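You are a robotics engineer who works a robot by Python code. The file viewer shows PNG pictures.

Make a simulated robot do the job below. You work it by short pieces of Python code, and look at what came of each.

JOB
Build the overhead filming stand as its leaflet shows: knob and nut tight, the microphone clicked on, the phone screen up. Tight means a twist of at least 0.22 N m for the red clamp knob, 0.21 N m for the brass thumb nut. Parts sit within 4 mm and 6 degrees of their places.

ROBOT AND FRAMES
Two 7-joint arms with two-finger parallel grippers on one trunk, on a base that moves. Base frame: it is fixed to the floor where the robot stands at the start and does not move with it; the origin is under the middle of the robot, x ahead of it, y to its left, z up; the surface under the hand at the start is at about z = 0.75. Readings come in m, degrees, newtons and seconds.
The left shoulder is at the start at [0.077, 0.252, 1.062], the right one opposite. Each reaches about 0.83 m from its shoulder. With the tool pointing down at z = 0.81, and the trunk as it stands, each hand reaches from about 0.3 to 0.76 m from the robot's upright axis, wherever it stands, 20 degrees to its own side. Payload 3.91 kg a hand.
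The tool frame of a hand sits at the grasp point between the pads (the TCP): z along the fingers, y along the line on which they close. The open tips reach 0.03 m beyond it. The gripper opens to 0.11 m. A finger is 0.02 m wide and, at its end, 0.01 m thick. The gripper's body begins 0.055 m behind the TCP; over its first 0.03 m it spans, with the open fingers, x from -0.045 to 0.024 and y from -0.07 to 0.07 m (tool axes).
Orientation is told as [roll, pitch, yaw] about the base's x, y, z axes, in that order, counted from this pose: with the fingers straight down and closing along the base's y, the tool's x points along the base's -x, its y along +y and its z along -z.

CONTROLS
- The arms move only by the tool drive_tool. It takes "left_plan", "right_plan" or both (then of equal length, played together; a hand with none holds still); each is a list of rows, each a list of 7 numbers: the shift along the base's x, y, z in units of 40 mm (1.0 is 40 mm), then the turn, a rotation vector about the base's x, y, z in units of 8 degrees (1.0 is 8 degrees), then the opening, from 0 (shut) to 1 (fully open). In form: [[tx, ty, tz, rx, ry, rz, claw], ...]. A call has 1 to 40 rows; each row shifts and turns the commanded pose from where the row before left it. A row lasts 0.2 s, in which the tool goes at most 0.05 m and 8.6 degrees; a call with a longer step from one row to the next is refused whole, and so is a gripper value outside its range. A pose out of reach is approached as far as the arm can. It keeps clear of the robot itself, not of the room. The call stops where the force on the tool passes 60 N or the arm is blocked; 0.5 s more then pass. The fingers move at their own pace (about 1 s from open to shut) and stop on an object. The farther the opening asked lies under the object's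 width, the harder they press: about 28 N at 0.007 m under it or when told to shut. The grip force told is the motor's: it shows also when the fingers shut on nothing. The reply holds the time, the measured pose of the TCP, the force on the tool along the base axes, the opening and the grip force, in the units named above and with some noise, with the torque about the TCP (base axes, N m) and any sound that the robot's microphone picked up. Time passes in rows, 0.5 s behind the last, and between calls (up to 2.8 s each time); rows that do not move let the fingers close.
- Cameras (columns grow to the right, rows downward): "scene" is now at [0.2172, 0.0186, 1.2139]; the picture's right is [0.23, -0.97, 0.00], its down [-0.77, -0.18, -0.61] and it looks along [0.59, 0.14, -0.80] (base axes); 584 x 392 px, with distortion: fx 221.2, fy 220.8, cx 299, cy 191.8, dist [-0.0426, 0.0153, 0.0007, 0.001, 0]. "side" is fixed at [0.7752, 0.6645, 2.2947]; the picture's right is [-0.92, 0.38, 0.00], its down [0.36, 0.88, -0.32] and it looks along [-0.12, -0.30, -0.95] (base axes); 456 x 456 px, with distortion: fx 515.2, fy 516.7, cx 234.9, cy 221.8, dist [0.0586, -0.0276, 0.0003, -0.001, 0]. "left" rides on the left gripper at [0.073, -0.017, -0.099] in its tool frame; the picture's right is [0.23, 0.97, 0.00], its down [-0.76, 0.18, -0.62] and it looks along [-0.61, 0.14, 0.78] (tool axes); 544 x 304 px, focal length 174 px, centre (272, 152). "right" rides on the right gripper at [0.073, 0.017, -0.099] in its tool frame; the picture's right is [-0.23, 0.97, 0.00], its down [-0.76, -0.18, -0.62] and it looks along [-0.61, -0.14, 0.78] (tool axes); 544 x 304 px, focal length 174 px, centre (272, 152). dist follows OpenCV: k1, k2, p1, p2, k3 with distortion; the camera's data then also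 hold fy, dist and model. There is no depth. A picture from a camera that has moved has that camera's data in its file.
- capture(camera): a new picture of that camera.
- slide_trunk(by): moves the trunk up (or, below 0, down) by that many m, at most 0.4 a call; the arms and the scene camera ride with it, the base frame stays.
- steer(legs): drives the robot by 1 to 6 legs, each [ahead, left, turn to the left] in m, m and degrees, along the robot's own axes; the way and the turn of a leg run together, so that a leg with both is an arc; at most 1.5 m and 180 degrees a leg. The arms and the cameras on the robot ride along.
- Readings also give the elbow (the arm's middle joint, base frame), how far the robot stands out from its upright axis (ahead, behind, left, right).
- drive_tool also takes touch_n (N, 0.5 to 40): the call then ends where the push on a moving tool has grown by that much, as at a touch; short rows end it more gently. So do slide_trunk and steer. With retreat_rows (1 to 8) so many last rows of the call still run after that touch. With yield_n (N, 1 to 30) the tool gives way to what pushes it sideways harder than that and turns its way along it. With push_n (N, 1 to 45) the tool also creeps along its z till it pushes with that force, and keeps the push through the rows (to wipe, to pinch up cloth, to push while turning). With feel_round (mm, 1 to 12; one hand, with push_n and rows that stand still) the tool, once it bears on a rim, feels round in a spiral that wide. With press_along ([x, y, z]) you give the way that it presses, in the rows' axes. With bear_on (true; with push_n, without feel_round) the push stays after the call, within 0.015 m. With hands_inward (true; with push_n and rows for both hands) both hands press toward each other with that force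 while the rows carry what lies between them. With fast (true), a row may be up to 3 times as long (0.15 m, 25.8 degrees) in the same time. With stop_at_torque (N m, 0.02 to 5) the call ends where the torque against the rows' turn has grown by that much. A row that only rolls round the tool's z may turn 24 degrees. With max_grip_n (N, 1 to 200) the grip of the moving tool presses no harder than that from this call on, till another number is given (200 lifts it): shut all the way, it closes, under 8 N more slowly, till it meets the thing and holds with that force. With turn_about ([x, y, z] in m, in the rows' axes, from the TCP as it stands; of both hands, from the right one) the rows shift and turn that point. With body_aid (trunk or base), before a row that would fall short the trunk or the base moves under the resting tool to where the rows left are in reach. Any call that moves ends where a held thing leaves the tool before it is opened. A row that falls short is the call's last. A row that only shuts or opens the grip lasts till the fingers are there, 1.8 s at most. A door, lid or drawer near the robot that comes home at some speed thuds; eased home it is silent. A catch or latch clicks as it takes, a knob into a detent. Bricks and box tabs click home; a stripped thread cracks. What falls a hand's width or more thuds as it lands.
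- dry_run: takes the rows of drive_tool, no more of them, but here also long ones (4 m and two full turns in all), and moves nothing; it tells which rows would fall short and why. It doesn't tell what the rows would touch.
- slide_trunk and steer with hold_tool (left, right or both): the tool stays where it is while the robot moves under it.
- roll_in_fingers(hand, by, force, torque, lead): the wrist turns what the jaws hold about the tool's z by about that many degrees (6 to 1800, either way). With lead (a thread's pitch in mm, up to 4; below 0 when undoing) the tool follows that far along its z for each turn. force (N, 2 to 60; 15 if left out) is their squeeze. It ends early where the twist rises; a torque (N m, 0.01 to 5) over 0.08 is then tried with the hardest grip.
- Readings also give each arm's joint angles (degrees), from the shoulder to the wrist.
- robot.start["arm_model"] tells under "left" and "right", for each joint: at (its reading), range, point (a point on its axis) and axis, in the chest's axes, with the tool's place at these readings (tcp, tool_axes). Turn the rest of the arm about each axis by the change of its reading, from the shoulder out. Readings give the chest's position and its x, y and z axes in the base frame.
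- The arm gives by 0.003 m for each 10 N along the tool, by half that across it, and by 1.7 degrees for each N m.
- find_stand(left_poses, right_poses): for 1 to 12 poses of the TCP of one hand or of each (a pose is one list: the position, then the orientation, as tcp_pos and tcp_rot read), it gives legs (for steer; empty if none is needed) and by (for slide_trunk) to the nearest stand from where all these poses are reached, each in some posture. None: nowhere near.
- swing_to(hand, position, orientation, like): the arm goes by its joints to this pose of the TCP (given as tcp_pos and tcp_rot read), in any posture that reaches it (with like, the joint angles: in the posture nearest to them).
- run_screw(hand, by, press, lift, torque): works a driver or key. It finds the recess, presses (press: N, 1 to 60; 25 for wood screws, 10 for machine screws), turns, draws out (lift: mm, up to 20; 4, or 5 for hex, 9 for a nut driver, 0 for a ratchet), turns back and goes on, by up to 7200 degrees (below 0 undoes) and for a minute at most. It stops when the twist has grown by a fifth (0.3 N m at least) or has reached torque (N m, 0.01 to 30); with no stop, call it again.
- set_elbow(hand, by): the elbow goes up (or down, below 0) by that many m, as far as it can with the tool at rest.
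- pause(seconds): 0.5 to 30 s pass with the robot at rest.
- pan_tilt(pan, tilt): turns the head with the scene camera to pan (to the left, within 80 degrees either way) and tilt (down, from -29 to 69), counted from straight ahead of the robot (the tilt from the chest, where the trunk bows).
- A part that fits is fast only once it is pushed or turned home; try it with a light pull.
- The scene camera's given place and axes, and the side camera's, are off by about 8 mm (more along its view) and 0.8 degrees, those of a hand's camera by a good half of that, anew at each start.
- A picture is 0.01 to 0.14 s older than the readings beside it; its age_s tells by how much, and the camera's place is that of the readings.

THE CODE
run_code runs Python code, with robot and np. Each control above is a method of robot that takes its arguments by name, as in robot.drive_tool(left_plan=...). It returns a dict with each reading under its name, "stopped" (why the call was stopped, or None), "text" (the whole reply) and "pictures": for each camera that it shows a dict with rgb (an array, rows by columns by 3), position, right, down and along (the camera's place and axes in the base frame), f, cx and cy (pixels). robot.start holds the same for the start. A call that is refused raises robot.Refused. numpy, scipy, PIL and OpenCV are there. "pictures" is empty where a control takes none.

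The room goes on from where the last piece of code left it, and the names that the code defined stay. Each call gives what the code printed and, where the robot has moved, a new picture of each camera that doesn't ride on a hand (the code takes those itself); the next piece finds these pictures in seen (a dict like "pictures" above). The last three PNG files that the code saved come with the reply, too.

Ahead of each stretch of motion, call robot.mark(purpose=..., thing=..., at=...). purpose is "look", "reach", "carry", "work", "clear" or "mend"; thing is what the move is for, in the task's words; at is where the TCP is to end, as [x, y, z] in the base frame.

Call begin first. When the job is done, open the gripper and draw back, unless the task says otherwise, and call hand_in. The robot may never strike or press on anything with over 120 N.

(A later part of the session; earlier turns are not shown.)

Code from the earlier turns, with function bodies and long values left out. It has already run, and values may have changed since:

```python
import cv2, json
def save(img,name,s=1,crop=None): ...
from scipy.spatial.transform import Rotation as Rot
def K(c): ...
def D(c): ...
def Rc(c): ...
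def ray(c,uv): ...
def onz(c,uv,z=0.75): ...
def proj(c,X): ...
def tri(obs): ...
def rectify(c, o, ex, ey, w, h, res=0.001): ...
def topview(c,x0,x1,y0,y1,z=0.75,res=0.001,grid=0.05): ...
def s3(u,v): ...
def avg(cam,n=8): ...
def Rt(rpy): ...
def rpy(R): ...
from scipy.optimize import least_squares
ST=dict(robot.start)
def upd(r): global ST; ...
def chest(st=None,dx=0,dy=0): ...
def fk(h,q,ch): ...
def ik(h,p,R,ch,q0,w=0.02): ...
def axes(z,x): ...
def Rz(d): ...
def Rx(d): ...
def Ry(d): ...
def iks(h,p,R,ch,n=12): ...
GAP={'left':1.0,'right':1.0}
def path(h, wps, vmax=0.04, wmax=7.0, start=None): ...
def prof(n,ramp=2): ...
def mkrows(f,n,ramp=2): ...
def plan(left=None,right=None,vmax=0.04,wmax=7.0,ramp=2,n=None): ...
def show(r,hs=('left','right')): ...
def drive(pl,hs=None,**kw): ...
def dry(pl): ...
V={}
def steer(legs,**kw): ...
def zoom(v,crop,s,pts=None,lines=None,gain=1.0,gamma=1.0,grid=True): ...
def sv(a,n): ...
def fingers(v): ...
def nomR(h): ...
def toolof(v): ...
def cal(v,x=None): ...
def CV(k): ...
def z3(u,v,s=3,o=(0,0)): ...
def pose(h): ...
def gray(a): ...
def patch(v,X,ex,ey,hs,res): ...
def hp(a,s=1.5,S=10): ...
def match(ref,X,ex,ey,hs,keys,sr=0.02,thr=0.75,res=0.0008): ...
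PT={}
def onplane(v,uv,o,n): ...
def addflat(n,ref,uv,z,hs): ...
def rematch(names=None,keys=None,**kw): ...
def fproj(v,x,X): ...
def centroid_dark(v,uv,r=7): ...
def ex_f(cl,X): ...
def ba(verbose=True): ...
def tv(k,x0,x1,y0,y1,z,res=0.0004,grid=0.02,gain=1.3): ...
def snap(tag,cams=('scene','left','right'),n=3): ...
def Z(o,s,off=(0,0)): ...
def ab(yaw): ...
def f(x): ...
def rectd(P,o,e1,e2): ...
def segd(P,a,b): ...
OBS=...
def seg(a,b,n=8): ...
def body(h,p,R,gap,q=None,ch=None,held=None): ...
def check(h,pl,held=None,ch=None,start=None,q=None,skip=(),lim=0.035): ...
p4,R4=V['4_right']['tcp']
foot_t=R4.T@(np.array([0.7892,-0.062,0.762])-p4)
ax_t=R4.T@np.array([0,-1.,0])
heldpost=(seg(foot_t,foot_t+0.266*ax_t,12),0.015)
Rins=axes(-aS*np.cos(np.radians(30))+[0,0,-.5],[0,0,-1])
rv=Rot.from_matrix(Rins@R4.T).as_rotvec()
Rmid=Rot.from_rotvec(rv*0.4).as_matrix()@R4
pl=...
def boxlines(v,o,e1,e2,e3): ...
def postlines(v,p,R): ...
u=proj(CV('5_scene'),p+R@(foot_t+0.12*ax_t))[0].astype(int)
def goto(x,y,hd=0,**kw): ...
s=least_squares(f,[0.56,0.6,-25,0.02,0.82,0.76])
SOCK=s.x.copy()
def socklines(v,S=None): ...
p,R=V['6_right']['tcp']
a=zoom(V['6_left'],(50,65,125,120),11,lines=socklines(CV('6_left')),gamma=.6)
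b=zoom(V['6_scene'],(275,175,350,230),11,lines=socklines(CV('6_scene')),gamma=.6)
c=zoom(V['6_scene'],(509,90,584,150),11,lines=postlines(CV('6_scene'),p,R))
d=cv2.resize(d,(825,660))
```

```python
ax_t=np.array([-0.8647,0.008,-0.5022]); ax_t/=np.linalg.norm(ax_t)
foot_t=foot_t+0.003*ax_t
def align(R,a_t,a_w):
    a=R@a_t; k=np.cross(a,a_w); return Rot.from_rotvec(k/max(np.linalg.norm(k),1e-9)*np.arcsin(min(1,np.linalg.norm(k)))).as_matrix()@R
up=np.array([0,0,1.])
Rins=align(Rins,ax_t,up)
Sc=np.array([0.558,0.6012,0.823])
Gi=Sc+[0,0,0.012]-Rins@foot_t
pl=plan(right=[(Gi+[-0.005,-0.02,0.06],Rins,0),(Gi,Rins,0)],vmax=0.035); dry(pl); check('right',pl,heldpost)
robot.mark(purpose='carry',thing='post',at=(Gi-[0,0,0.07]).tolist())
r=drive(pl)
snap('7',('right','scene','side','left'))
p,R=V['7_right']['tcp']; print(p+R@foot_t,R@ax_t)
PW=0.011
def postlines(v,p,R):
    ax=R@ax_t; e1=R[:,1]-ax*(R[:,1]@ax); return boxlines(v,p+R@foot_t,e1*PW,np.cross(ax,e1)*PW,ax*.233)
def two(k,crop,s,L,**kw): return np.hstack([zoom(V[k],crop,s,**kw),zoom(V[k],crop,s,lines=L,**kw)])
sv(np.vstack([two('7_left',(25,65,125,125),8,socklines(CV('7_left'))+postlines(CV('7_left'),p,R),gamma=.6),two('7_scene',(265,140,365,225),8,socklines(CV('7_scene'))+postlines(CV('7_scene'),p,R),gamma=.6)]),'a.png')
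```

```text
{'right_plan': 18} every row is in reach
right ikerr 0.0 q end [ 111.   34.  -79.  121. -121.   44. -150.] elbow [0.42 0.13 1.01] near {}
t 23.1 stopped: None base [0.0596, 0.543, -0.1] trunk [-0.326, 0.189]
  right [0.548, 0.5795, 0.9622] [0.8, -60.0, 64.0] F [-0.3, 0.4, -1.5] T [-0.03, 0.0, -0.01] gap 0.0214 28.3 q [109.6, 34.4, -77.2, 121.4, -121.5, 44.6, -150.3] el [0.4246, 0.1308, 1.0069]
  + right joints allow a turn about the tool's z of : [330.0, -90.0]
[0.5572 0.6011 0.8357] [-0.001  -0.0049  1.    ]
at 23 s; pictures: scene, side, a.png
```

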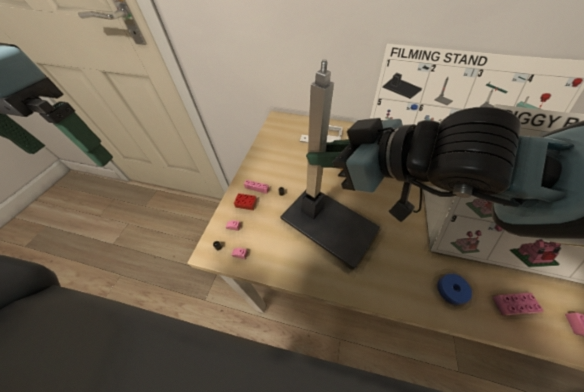

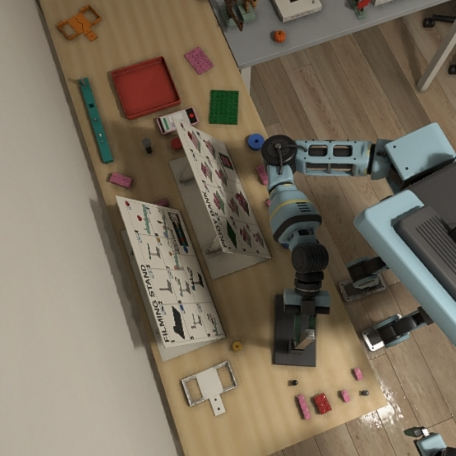

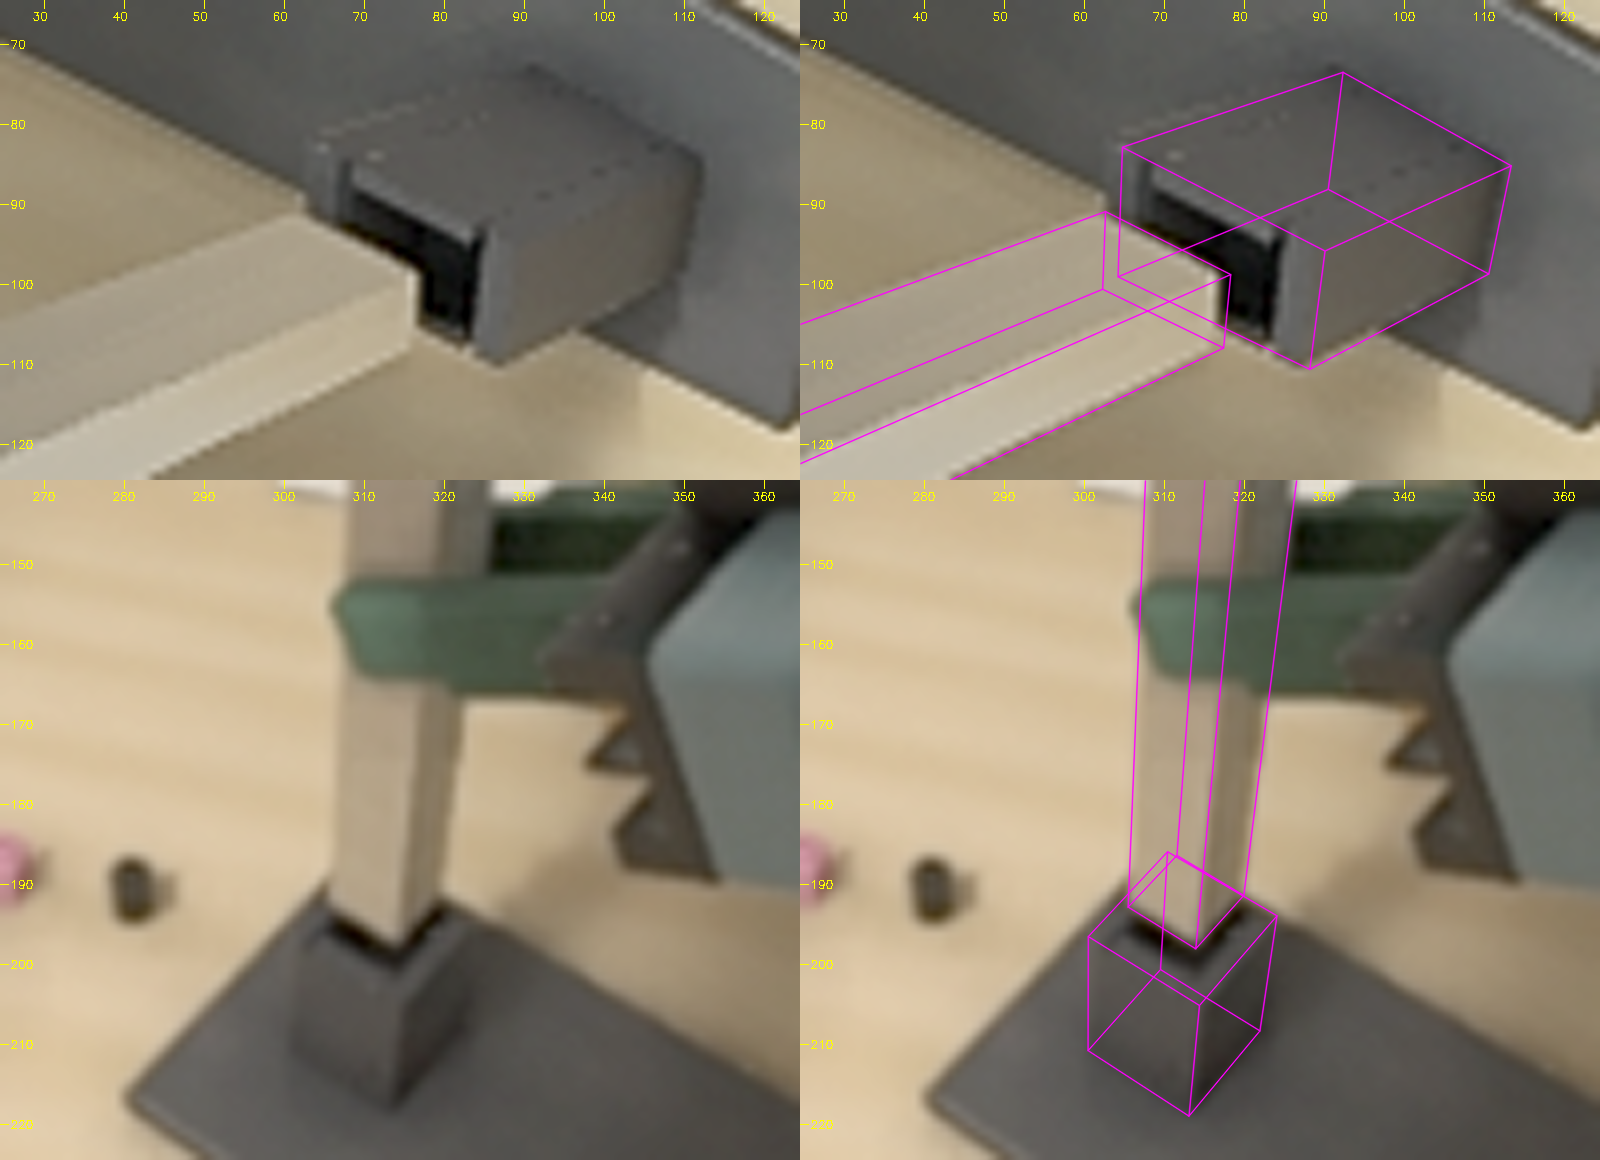

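```python
def rows(d,n,claw,rot=(0,0,0)):
    return [[float(x) for x in list(np.array(d)/0.04/n)+list(np.array(rot)/8/n)+[claw]]]*n
p,R=pose('right')
pl=plan(right=[(Gi+[0,0.0002,-0.006],Rins,0)],vmax=0.006,ramp=0)
pl['right_plan']+=rows([0,0,-0.075],15,0)
r=drive(pl,touch_n=10)
snap('8',('right','scene','left'))
p,R=V['8_right']['tcp']; print(p+R@foot_t,R@ax_t)
```

```text
t 27.1 stopped: stopped in row 17 (right hand): the force on the tool changed by as much as was asked; the commanded pose now lies on the row's line, as far along as the tool got base [0.0596, 0.543, -0.1] trunk [-0.325, 0.189]
  right [0.5476, 0.5805, 0.8882] [0.6, -59.9, 64.7] F [-3.0, -0.8, -0.6] T [0.14, 0.0, -0.06] gap 0.0214 27.9 q [101.6, 34.5, -81.3, 119.1, -130.5, 39.0, -151.7] el [0.4134, 0.1312, 0.9631]
  + right joints allow a turn about the tool's z of : [290.0, -70.0]
  + stopped in row 17 (right hand) : the force on the tool changed by as much as was asked; the commanded pose now lies on the row's line, as far along as the tool got
[0.5582 0.6011 0.7626] [-0.0018 -0.0001  1.    ]
at 27 s; pictures: scene, side
```

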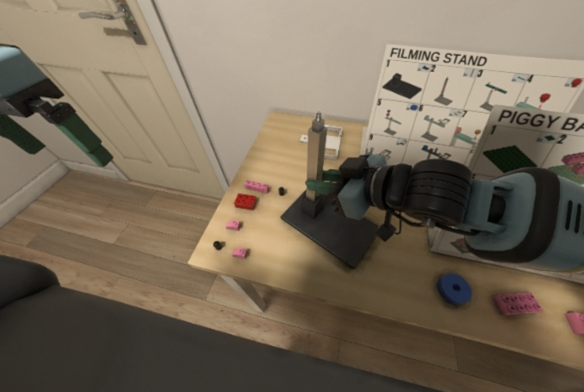

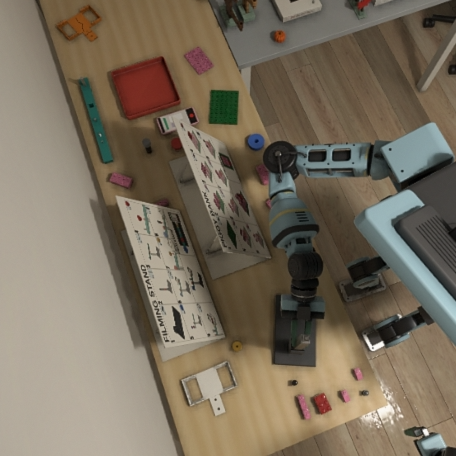

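```python
robot.mark(purpose='work',thing='post',at=[0.548,0.581,0.887])
r=drive({'right_plan':rows([0.0003,0,-0.0045],3,0)+rows([0,0,0],2,0)})
print(r['text'])
p,R=pose('right'); print(p+R@foot_t,R@ax_t)
```

```text
t 28.2 stopped: None base [0.0596, 0.543, -0.1] trunk [-0.325, 0.189]
  right [0.5474, 0.5803, 0.8881] [0.3, -60.1, 65.2] F [-1.9, -0.9, 9.4] T [0.08, 0.09, 0.0] gap 0.0214 28.1 q [101.5, 34.6, -81.4, 119.0, -130.5, 38.7, -152.0] el [0.4129, 0.1314, 0.9644]
  + left_mean force : [0.26, 0.23, 0.09]
  + right_mean force : [-2.4, -1.54, 8.08]
  + right joints allow a turn about the tool's z of : [290.0, -70.0]
time_s: 28.2
left_tcp_pos: [0.4253, 0.9371, 1.0299]
left_tcp_rot: [0.0, -0.1, 0.2]
left_contact_force: [0.0, -0.9, 0.6]
left_mean force: [0.26, 0.23, 0.09]
left_torque: [0.02, -0.01, -0.02]
left_finger_gap: 0.1098
left_grip_force: 0.0
left_joint angles: [23.9, 106.7, 29.5, 123.5, 115.3, -97.3, 40.7]
left_elbow: [0.1777, 1.1137, 1.1667]
right_tcp_pos: [0.5474, 0.5803, 0.8881]
right_tcp_rot: [0.3, -60.1, 65.2]
right_contact_force: [-1.9, -0.9, 9.4]
right_mean force: [-2.4, -1.54, 8.08]
right_torque: [0.08, 0.09, 0.0]
right_finger_gap: 0.0214
right_grip_force: 28.1
right_joint angles: [101.5, 34.6, -81.4, 119.0, -130.5, 38.7, -152.0]
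right_elbow: [0.4129, 0.1314, 0.9644]
right joints allow a turn about the tool's z of: [290.0, -70.0]
trunk travel left (down, up): [-0.325, 0.189]
robot x, y, heading: [0.0596, 0.543, -0.1]
stands out: [0.524, 0.312, 0.643, 0.482]
chest position: [0.1202, 0.5468, 1.0724]
chest axes: [[0.8463, 0.002, -0.5328], [-0.0023, 1.0, 0.0002], [0.5327, 0.001, 0.8463]]
head pan, tilt: [13.3, 52.8]
[0.5596 0.6019 0.763 ] [-0.0059 -0.0026  1.    ]
at 28 s; pictures: scene, side
```

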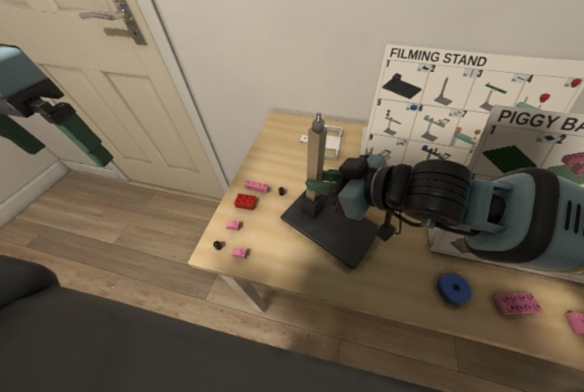

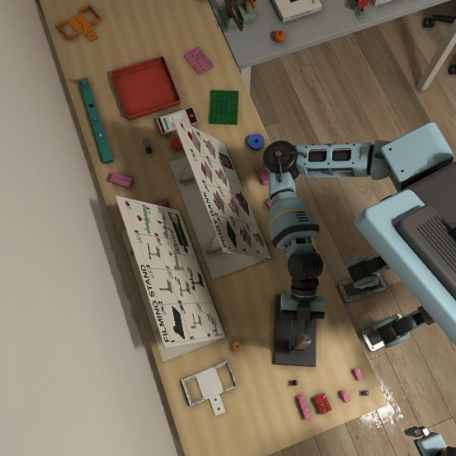

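```python
sv(np.vstack([tv(k,0.83,0.93,-0.52,-0.14,0.766,0.00025) for k in('1_right','2_right','4_side')]),'a.png')
def sols(h,p,R,ch,n=10):
    o=iks(h,p,R,ch,n); seen_=[]
    for q,e in o:
        if all(np.abs(q-x).max()>25 for x in seen_): seen_.append(q); print('    ',q.round(0),e.round(2))
for yaw in(-90,90):
  for tl in(0,-20):
    R=Rx(tl)@Rt([0,0,yaw]); print('pick',yaw,tl); sols('right',[0.872,-0.36,0.784],R,chest(dx=0.16,dy=-0.543),8)
    print('  place'); sols('right',[0.55,0.585,1.05],Rz(155)@R,chest(),8)
print('torso front',onz(CV('4_side'),(195,17),1.25),onz(CV('4_side'),(280,124),1.25),onz(CV('7_side'),(358,212),1.25))
print(tri([(CV('7_side'),(358,212))]) if 0 else '')
```

```text
pick -90 0
     [ 105.   37.  -72.   57. -105.   89.  -72.] [ 0.57 -0.43  0.99]
     [  86.   11.    2.   57.    6. -111.   82.] [ 0.58 -0.31  0.89]
     [  90.   27.  -33.   57.   43. -104.   99.] [ 0.57 -0.39  0.92]
     [108.  38. -79.  57.  80. -86. 108.] [ 0.57 -0.43  1.  ]
  place
     [ 134.    3.  -74.   78.  -81.  108. -167.] [0.46 0.31 1.14]
     [ 130.    2.  -68.   78.   94. -113.   14.] [0.47 0.31 1.12]
pick -90 -20
     [ 105.   33.  -75.   60. -123.   97.  -65.] [ 0.58 -0.4   0.98]
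     [ 118.   33. -101.   60.   76.  -86.  120.] [ 0.59 -0.4   1.03]
     [ 125.  -21.  118.   60. -126.  -59.   64.] [ 0.62 -0.15  1.07]
     [ 99. -21.  62.  60. -79. -84.  58.] [ 0.6  -0.15  0.95]
  place
     [ 132.   14.  -72.   94.  -85.   90. -162.] [0.46 0.24 1.12]
     [134.  15. -75.  94.  97. -87.  17.] [0.46 0.24 1.14]
     [ 113.    3.  -47.   94.   74. -113.   15.] [0.47 0.3  1.03]
pick 90 0
     [115. -16.  94.  57.  92.  82.  49.] [ 0.62 -0.18  1.02]
     [  98.   34.  -56.   57. -117.   95.  105.] [ 0.57 -0.42  0.96]
     [-52. 145.  58.  57. 110. -69. -73.] [ 0.59 -0.42  1.07]
     [  87.   22.  -18.   57.   29. -108.  -87.] [ 0.57 -0.36  0.91]
  place
     [ 157.    3. -105.   78.  -54.   86.    4.] [0.42 0.31 1.24]
pick 90 -20
     [ 84.   5.   1.  60. 161. 109.  79.] [ 0.58 -0.28  0.88]
     [ 89. -12.  34.  60. 126.  98.  64.] [ 0.59 -0.2   0.9 ]
     [  84.    6.   -2.   60.  -16. -109.  -99.] [ 0.58 -0.28  0.88]
     [ 115.   33.  -96.   60. -108.   88.  119.] [ 0.59 -0.41  1.02]
     [  98.   30.  -58.   60.   44. -102.  -70.] [ 0.58 -0.39  0.95]
  place
     [124.  11. -63.  94. -93.  99.  18.] [0.47 0.26 1.09]
torso front [ 0.5332 -0.1885  1.25  ] [0.4562 0.1574 1.25  ] [0.3853 0.4146 1.25  ]
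at 28 s; pictures: a.png
```

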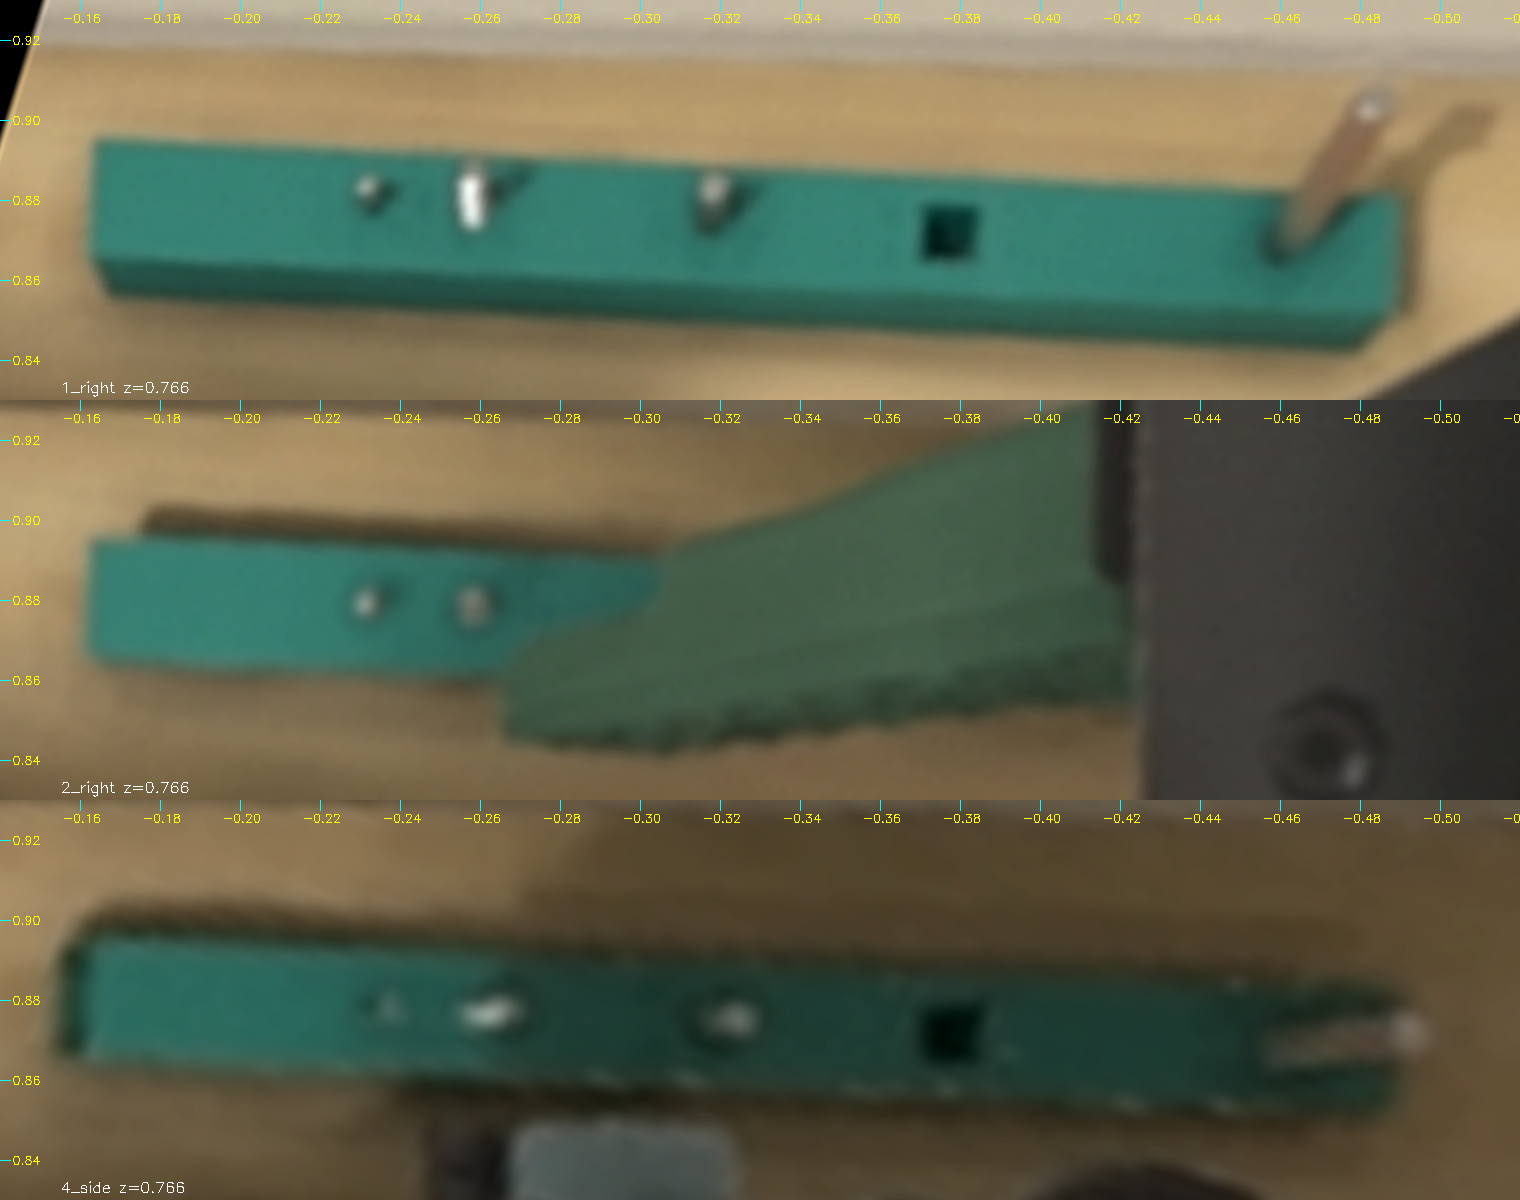

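```python
OBS['post']=lambda P:segd(P,[0.558,0.601,0.76],[0.558,0.601,1.02])-0.016
Rb=Rz(-2.4)@Rx(-20)@Rt([0,0,-90])
p,R=pose('right'); pL,RL=pose('left')
robot.mark(purpose='clear',thing='post',at=(p-0.07*R[:,2]).tolist())
rv=Rot.from_matrix(Rb@R.T).as_rotvec(); print(np.degrees(rv))
GAP['right']=0.5
bx,by,_=ST['robot x, y, heading']
wr=[(p-0.06*R[:,2],R,0.5),([0.52,0.42,1.04],Rot.from_rotvec(rv*0.3).as_matrix()@R,0.5),([bx+0.60,by-0.30,1.13],Rb,0.5)]
pl=plan(left=[(pL+[0,0,0.16],None,None)],right=wr,vmax=0.04,wmax=8)
pl['right_plan']=rows([0,0,0.003],1,0.5)+rows([0,0,0],1,0.5)+pl['right_plan']; pl['left_plan']=rows([0,0,0],2,1)+pl['left_plan']
dry(pl); check('right',pl); check('left',pl)
```

```text
[  12.6935   54.0207 -149.0596]
{'left_plan': 26, 'right_plan': 26} every row is in reach
right ikerr 0.0 q end [ 157.   27. -110.   61.  -79.  113.  -61.] elbow [0.4  0.17 1.23] near {('fing', 'post'): (0.008, 1), ('body', 'post'): (0.03, 0)}
left ikerr 0.0 q end [  27.  123.   39.  102.  131. -110.   33.] elbow [0.18 1.07 1.25] near {}
at 28 s; pictures: scene, side
```

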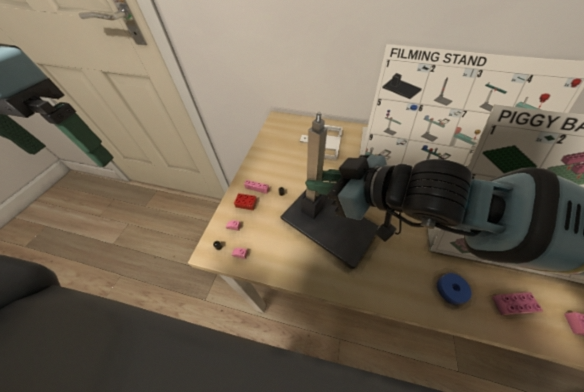

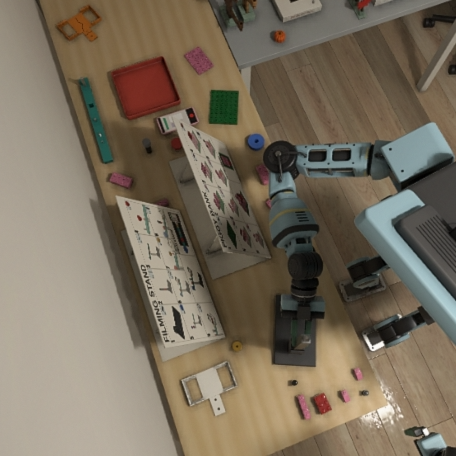

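```python
pl['right_plan'][0]=rows([0,0,0.003],1,0.0)[0]
r=drive(pl)
snap('9',('scene','left','side','right'))
ok=r['stopped'] is None
print(pose('right')[0],pose('left')[0])
sv(zoom(V['9_scene'],(270,95,370,230),8,gamma=.8),'a.png'); save(V['9_right'],'b.png',3,(0,0,544,220))
```

```text
t 34.1 stopped: None base [0.0596, 0.543, -0.1] trunk [-0.325, 0.189]
  left [0.4278, 0.9382, 1.1905] [0.0, 0.0, 0.2] F [-0.1, -0.4, -0.5] T [0.02, -0.02, 0.02] gap 0.1098 0.0 q [31.3, 125.7, 32.5, 101.6, 133.4, -107.2, 29.5] el [0.1636, 1.0597, 1.2697]
  right [0.658, 0.2441, 1.1269] [-0.2, -19.5, -92.5] F [-0.4, 0.0, 1.0] T [-0.01, 0.01, 0.02] gap 0.0553 0.1 q [153.4, 28.3, -102.6, 62.7, -83.9, 116.0, -59.0] el [0.4029, 0.1624, 1.2174]
  + left joints allow a turn about the tool's z of : [210.0, -160.0]
  + right joints allow a turn about the tool's z of : [230.0, -110.0]
[0.6602 0.2428 1.1269] [0.4264 0.9385 1.1892]
at 34 s; pictures: scene, side, a.png, b.png
```

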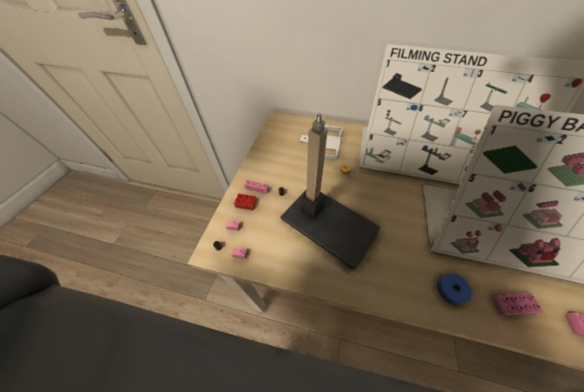

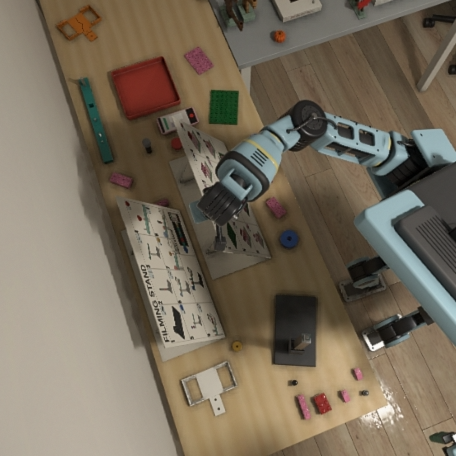

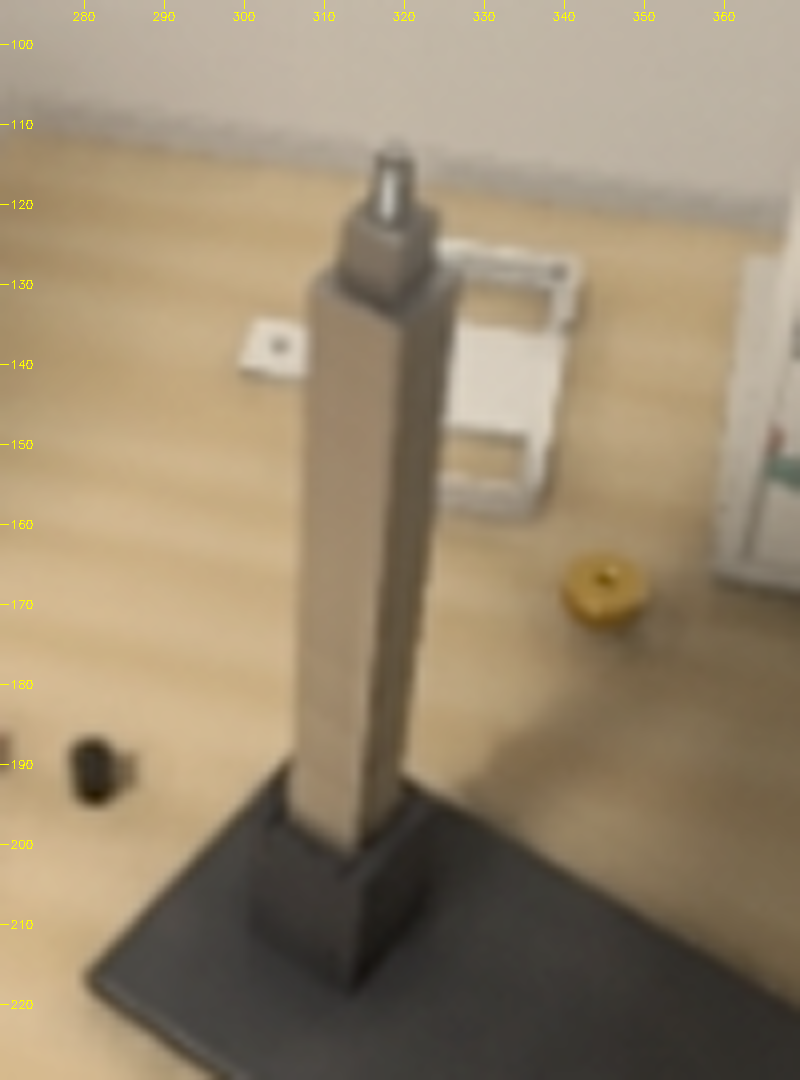

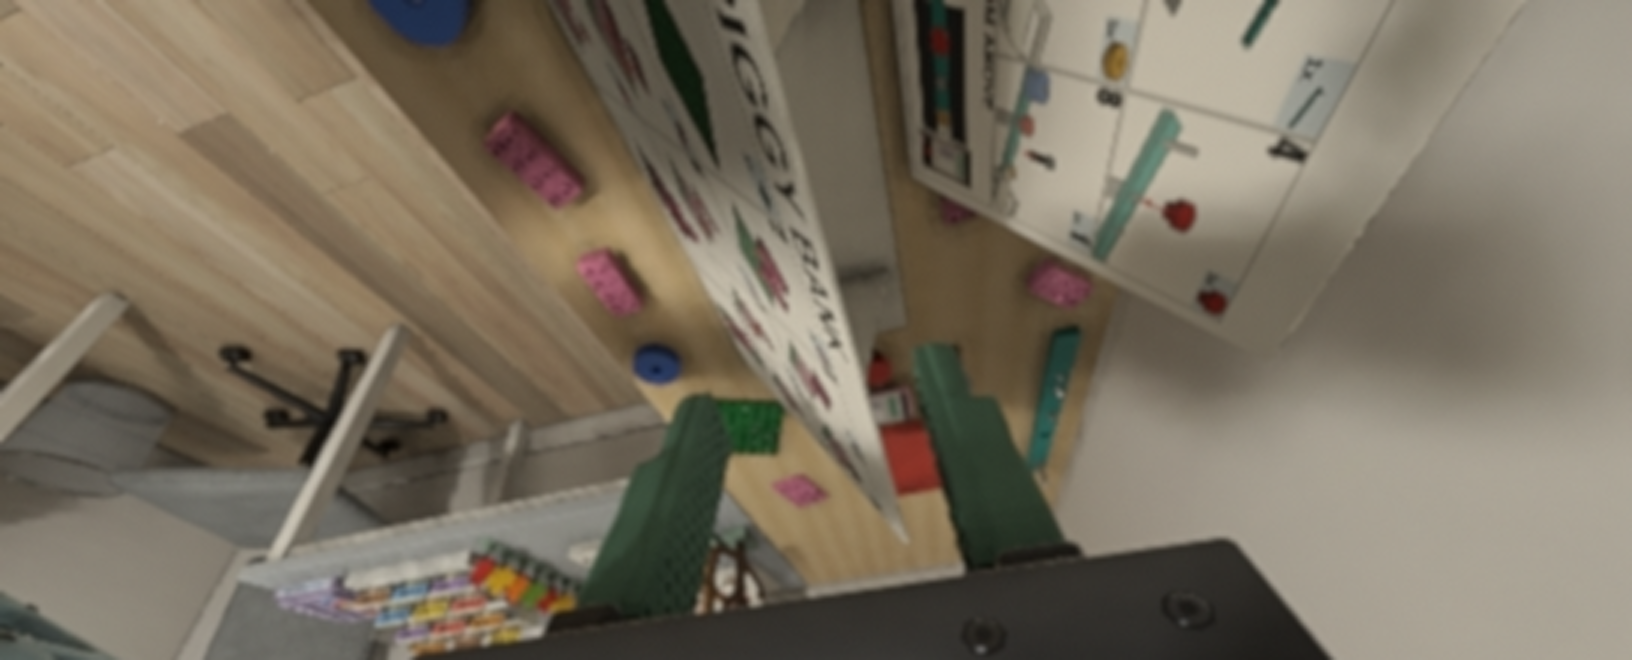

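```python
fTL=np.array([0.882,0.4976,1.0212]); fey=np.array([-0.149,0,-0.267]); fey/=np.linalg.norm(fey); fex=np.array([-0.022,-1,0])
im=rectify(CV('9_right'),fTL+0.19*fex+0.02*fey,fex,fey,0.245,0.29,0.0003); sv(np.clip(im*1.4,0,255).astype(np.uint8),'a.png')
robot.mark(purpose='reach',thing='boom',at=[0.872,-0.357,0.783])
r=goto(0.21,0.0)
snap('10',('scene','left','side','right'))
save(V['10_left'],'b.png',3,(0,0,544,220))
sv(np.vstack([tv(k,0.83,0.93,-0.52,-0.14,0.766,0.00025) for k in('10_right','10_side')]),'c.png')
```

```text
t 39.5 stopped: None base [0.2113, 0.0068, -0.3] trunk [-0.326, 0.189]
  left [0.581, 0.3929, 1.1899] [-0.1, 0.0, -0.3] F [1.2, -0.7, 0.2] T [0.04, 0.01, 0.02] gap 0.1098 0.0 q [31.3, 125.7, 32.5, 101.7, 133.4, -107.2, 29.6] el [0.3224, 0.5165, 1.272]
  right [0.807, -0.3025, 1.1266] [-0.1, -19.5, -92.9] F [-0.1, 0.4, -0.5] T [0.03, 0.02, 0.03] gap 0.0553 0.1 q [153.4, 28.5, -102.6, 63.0, -84.0, 115.9, -58.9] el [0.5524, -0.3823, 1.2152]
at 40 s; pictures: scene, side, a.png, b.png, c.png
```

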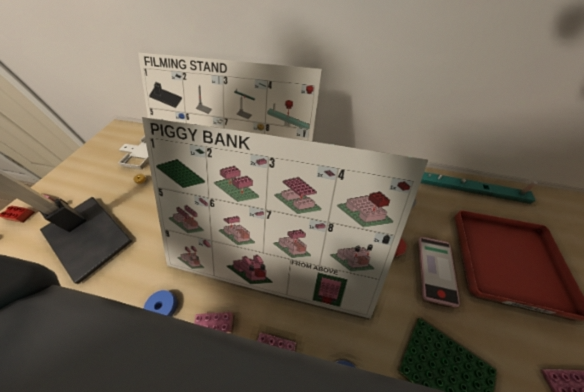

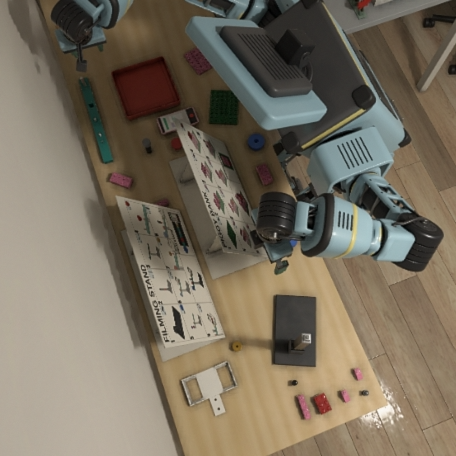

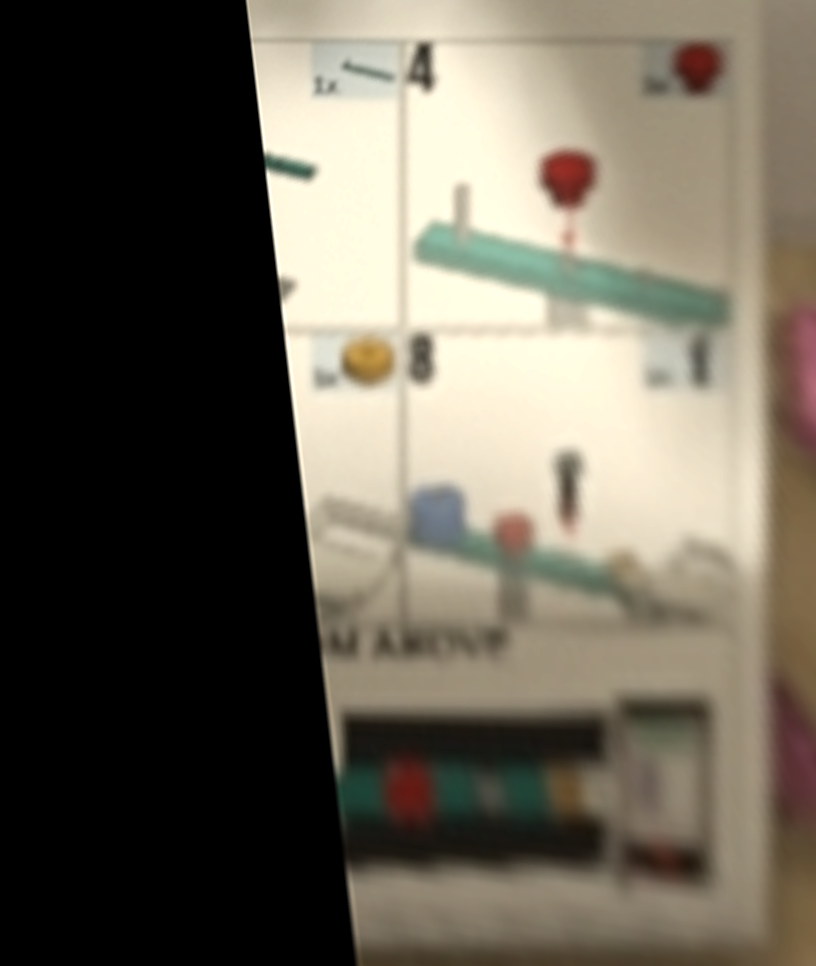

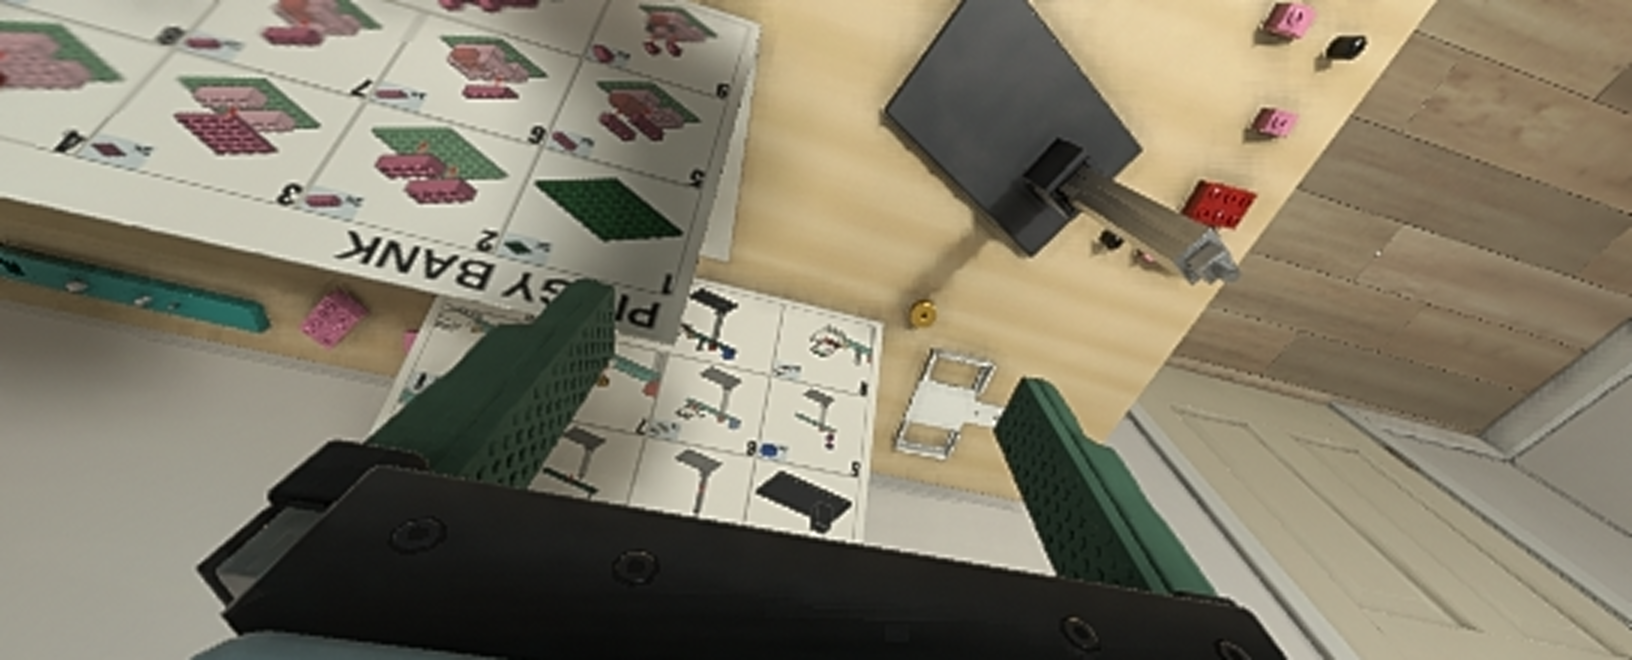

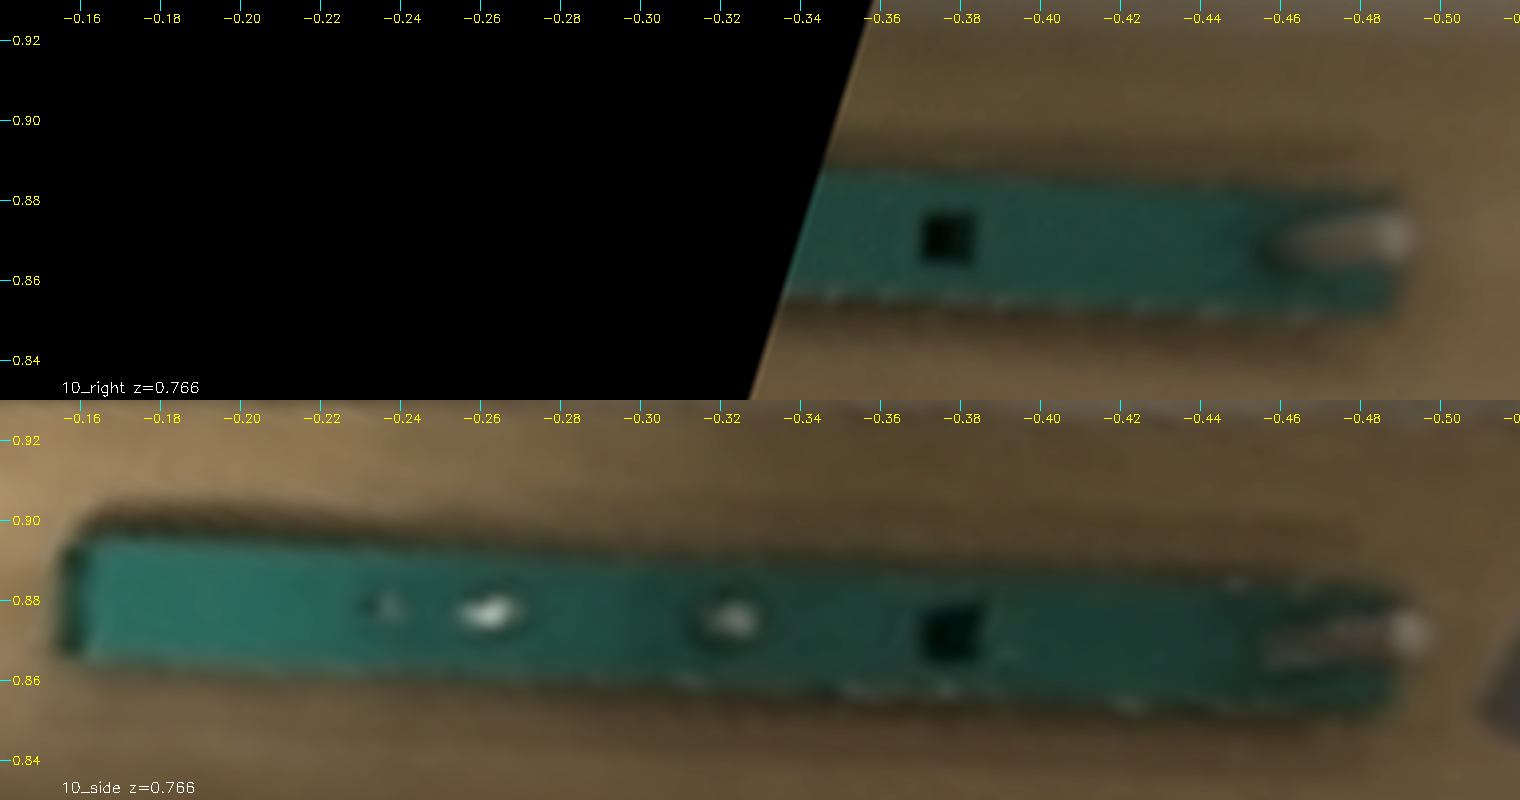

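```python
print('shadow',tri([(CV('1_scene'),z3(1068,180)),(CV('2_scene'),z3(1057,277)),(CV('0_side'),z3(270,597))]))
print('door foot',onz(CV('6_scene'),z3(660,600),0.0),onz(CV('6_scene'),z3(390,540),0.0),onz(CV('6_scene'),z3(207,512),0.0))
print('handle',onz(CV('6_left'),z3(887,340,2),0.0),onz(CV('6_left'),z3(442,218,2),0.0))
print('table back',onz(CV('6_scene'),z3(812,337)),onz(CV('4_side'),z3(553,1368)),onz(CV('4_side'),z3(125,0)),onz(CV('2_right'),z3(1060,300)))
sv(zoom(V['10_side'],(20,0,160,120),8,gamma=.8),'a.png')
```

```text
shadow (array([0.9542, 0.012 , 0.9248]), [array([-1.2,  0. ]), array([-0.9,  1. ]), array([-1.2, -1.8])])
door foot [0.979  1.2754 0.    ] [0.9997 2.0075 0.    ] [0.9793 2.5445 0.    ]
handle [1.0812 2.676  0.    ] [0.9522 0.6873 0.    ]
table back [0.9437 0.8244 0.75  ] [0.9504 0.7488 0.75  ] [ 0.9099 -0.8685  0.75  ] [ 0.9312 -0.2557  0.75  ]
at 40 s; pictures: a.png
```

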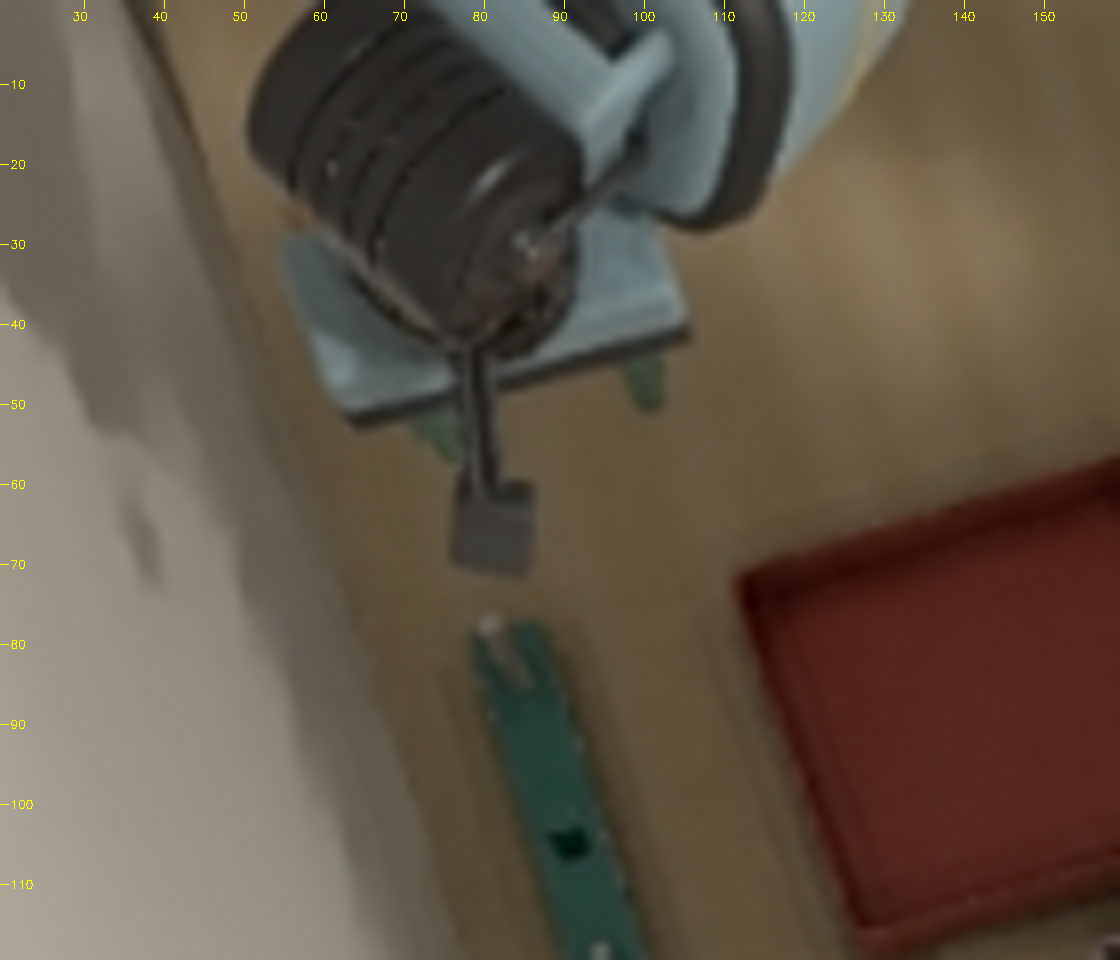

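```python
v=CV('1_right'); p,R=v['tcp']
for uv in[(822,360),(907,466),(277,437),(215,533)]:
    X=onplane(v,z3(*uv,2),p+R[:,0]*0.0215,R[:,0]); print(R.T@(X-p))
v=CV('10_side'); p,R=V['10_right']['tcp']; W=p-0.19*R[:,2]; print('wrist',W)
for uv in[(50.5,15),(52,21),(76,43),(92,22),(66,0)]: print(uv,onz(v,uv,W[2])-W)
for uv in[(54.5,30),(63,52),(106,41)]: print(uv,R.T@(onz(v,uv,p[2]+0.065)-p))
# wall-floor / table-wall gap
a=zoom(V['2_right'],(320,0,400,180),6,gamma=.7); b=zoom(V['1_right'],(440,0,520,180),6,gamma=.7); c=zoom(V['3_right'],(380,0,460,180),6,gamma=.7)
sv(np.hstack([a,b,c]),'a.png')
```

```text
[ 0.0215  0.0553 -0.0576]
[ 0.0215  0.055  -0.076 ]
[ 0.0215 -0.0548 -0.0573]
[ 0.0215 -0.0543 -0.076 ]
wrist [ 0.8115 -0.2394  1.3061]
(50.5, 15) [ 0.0418 -0.0274  0.    ]
(52, 21) [ 0.0432 -0.0103  0.    ]
(76, 43) [0.0097 0.0662 0.    ]
(92, 22) [-0.0406  0.0246  0.    ]
(66, 0) [-0.0029 -0.0552  0.    ]
(54.5, 30) [-0.0416  0.0588 -0.0543]
(63, 52) [ 0.0249  0.0537 -0.0779]
(106, 41) [ 0.0263 -0.0559 -0.0782]
at 40 s; pictures: a.png
```

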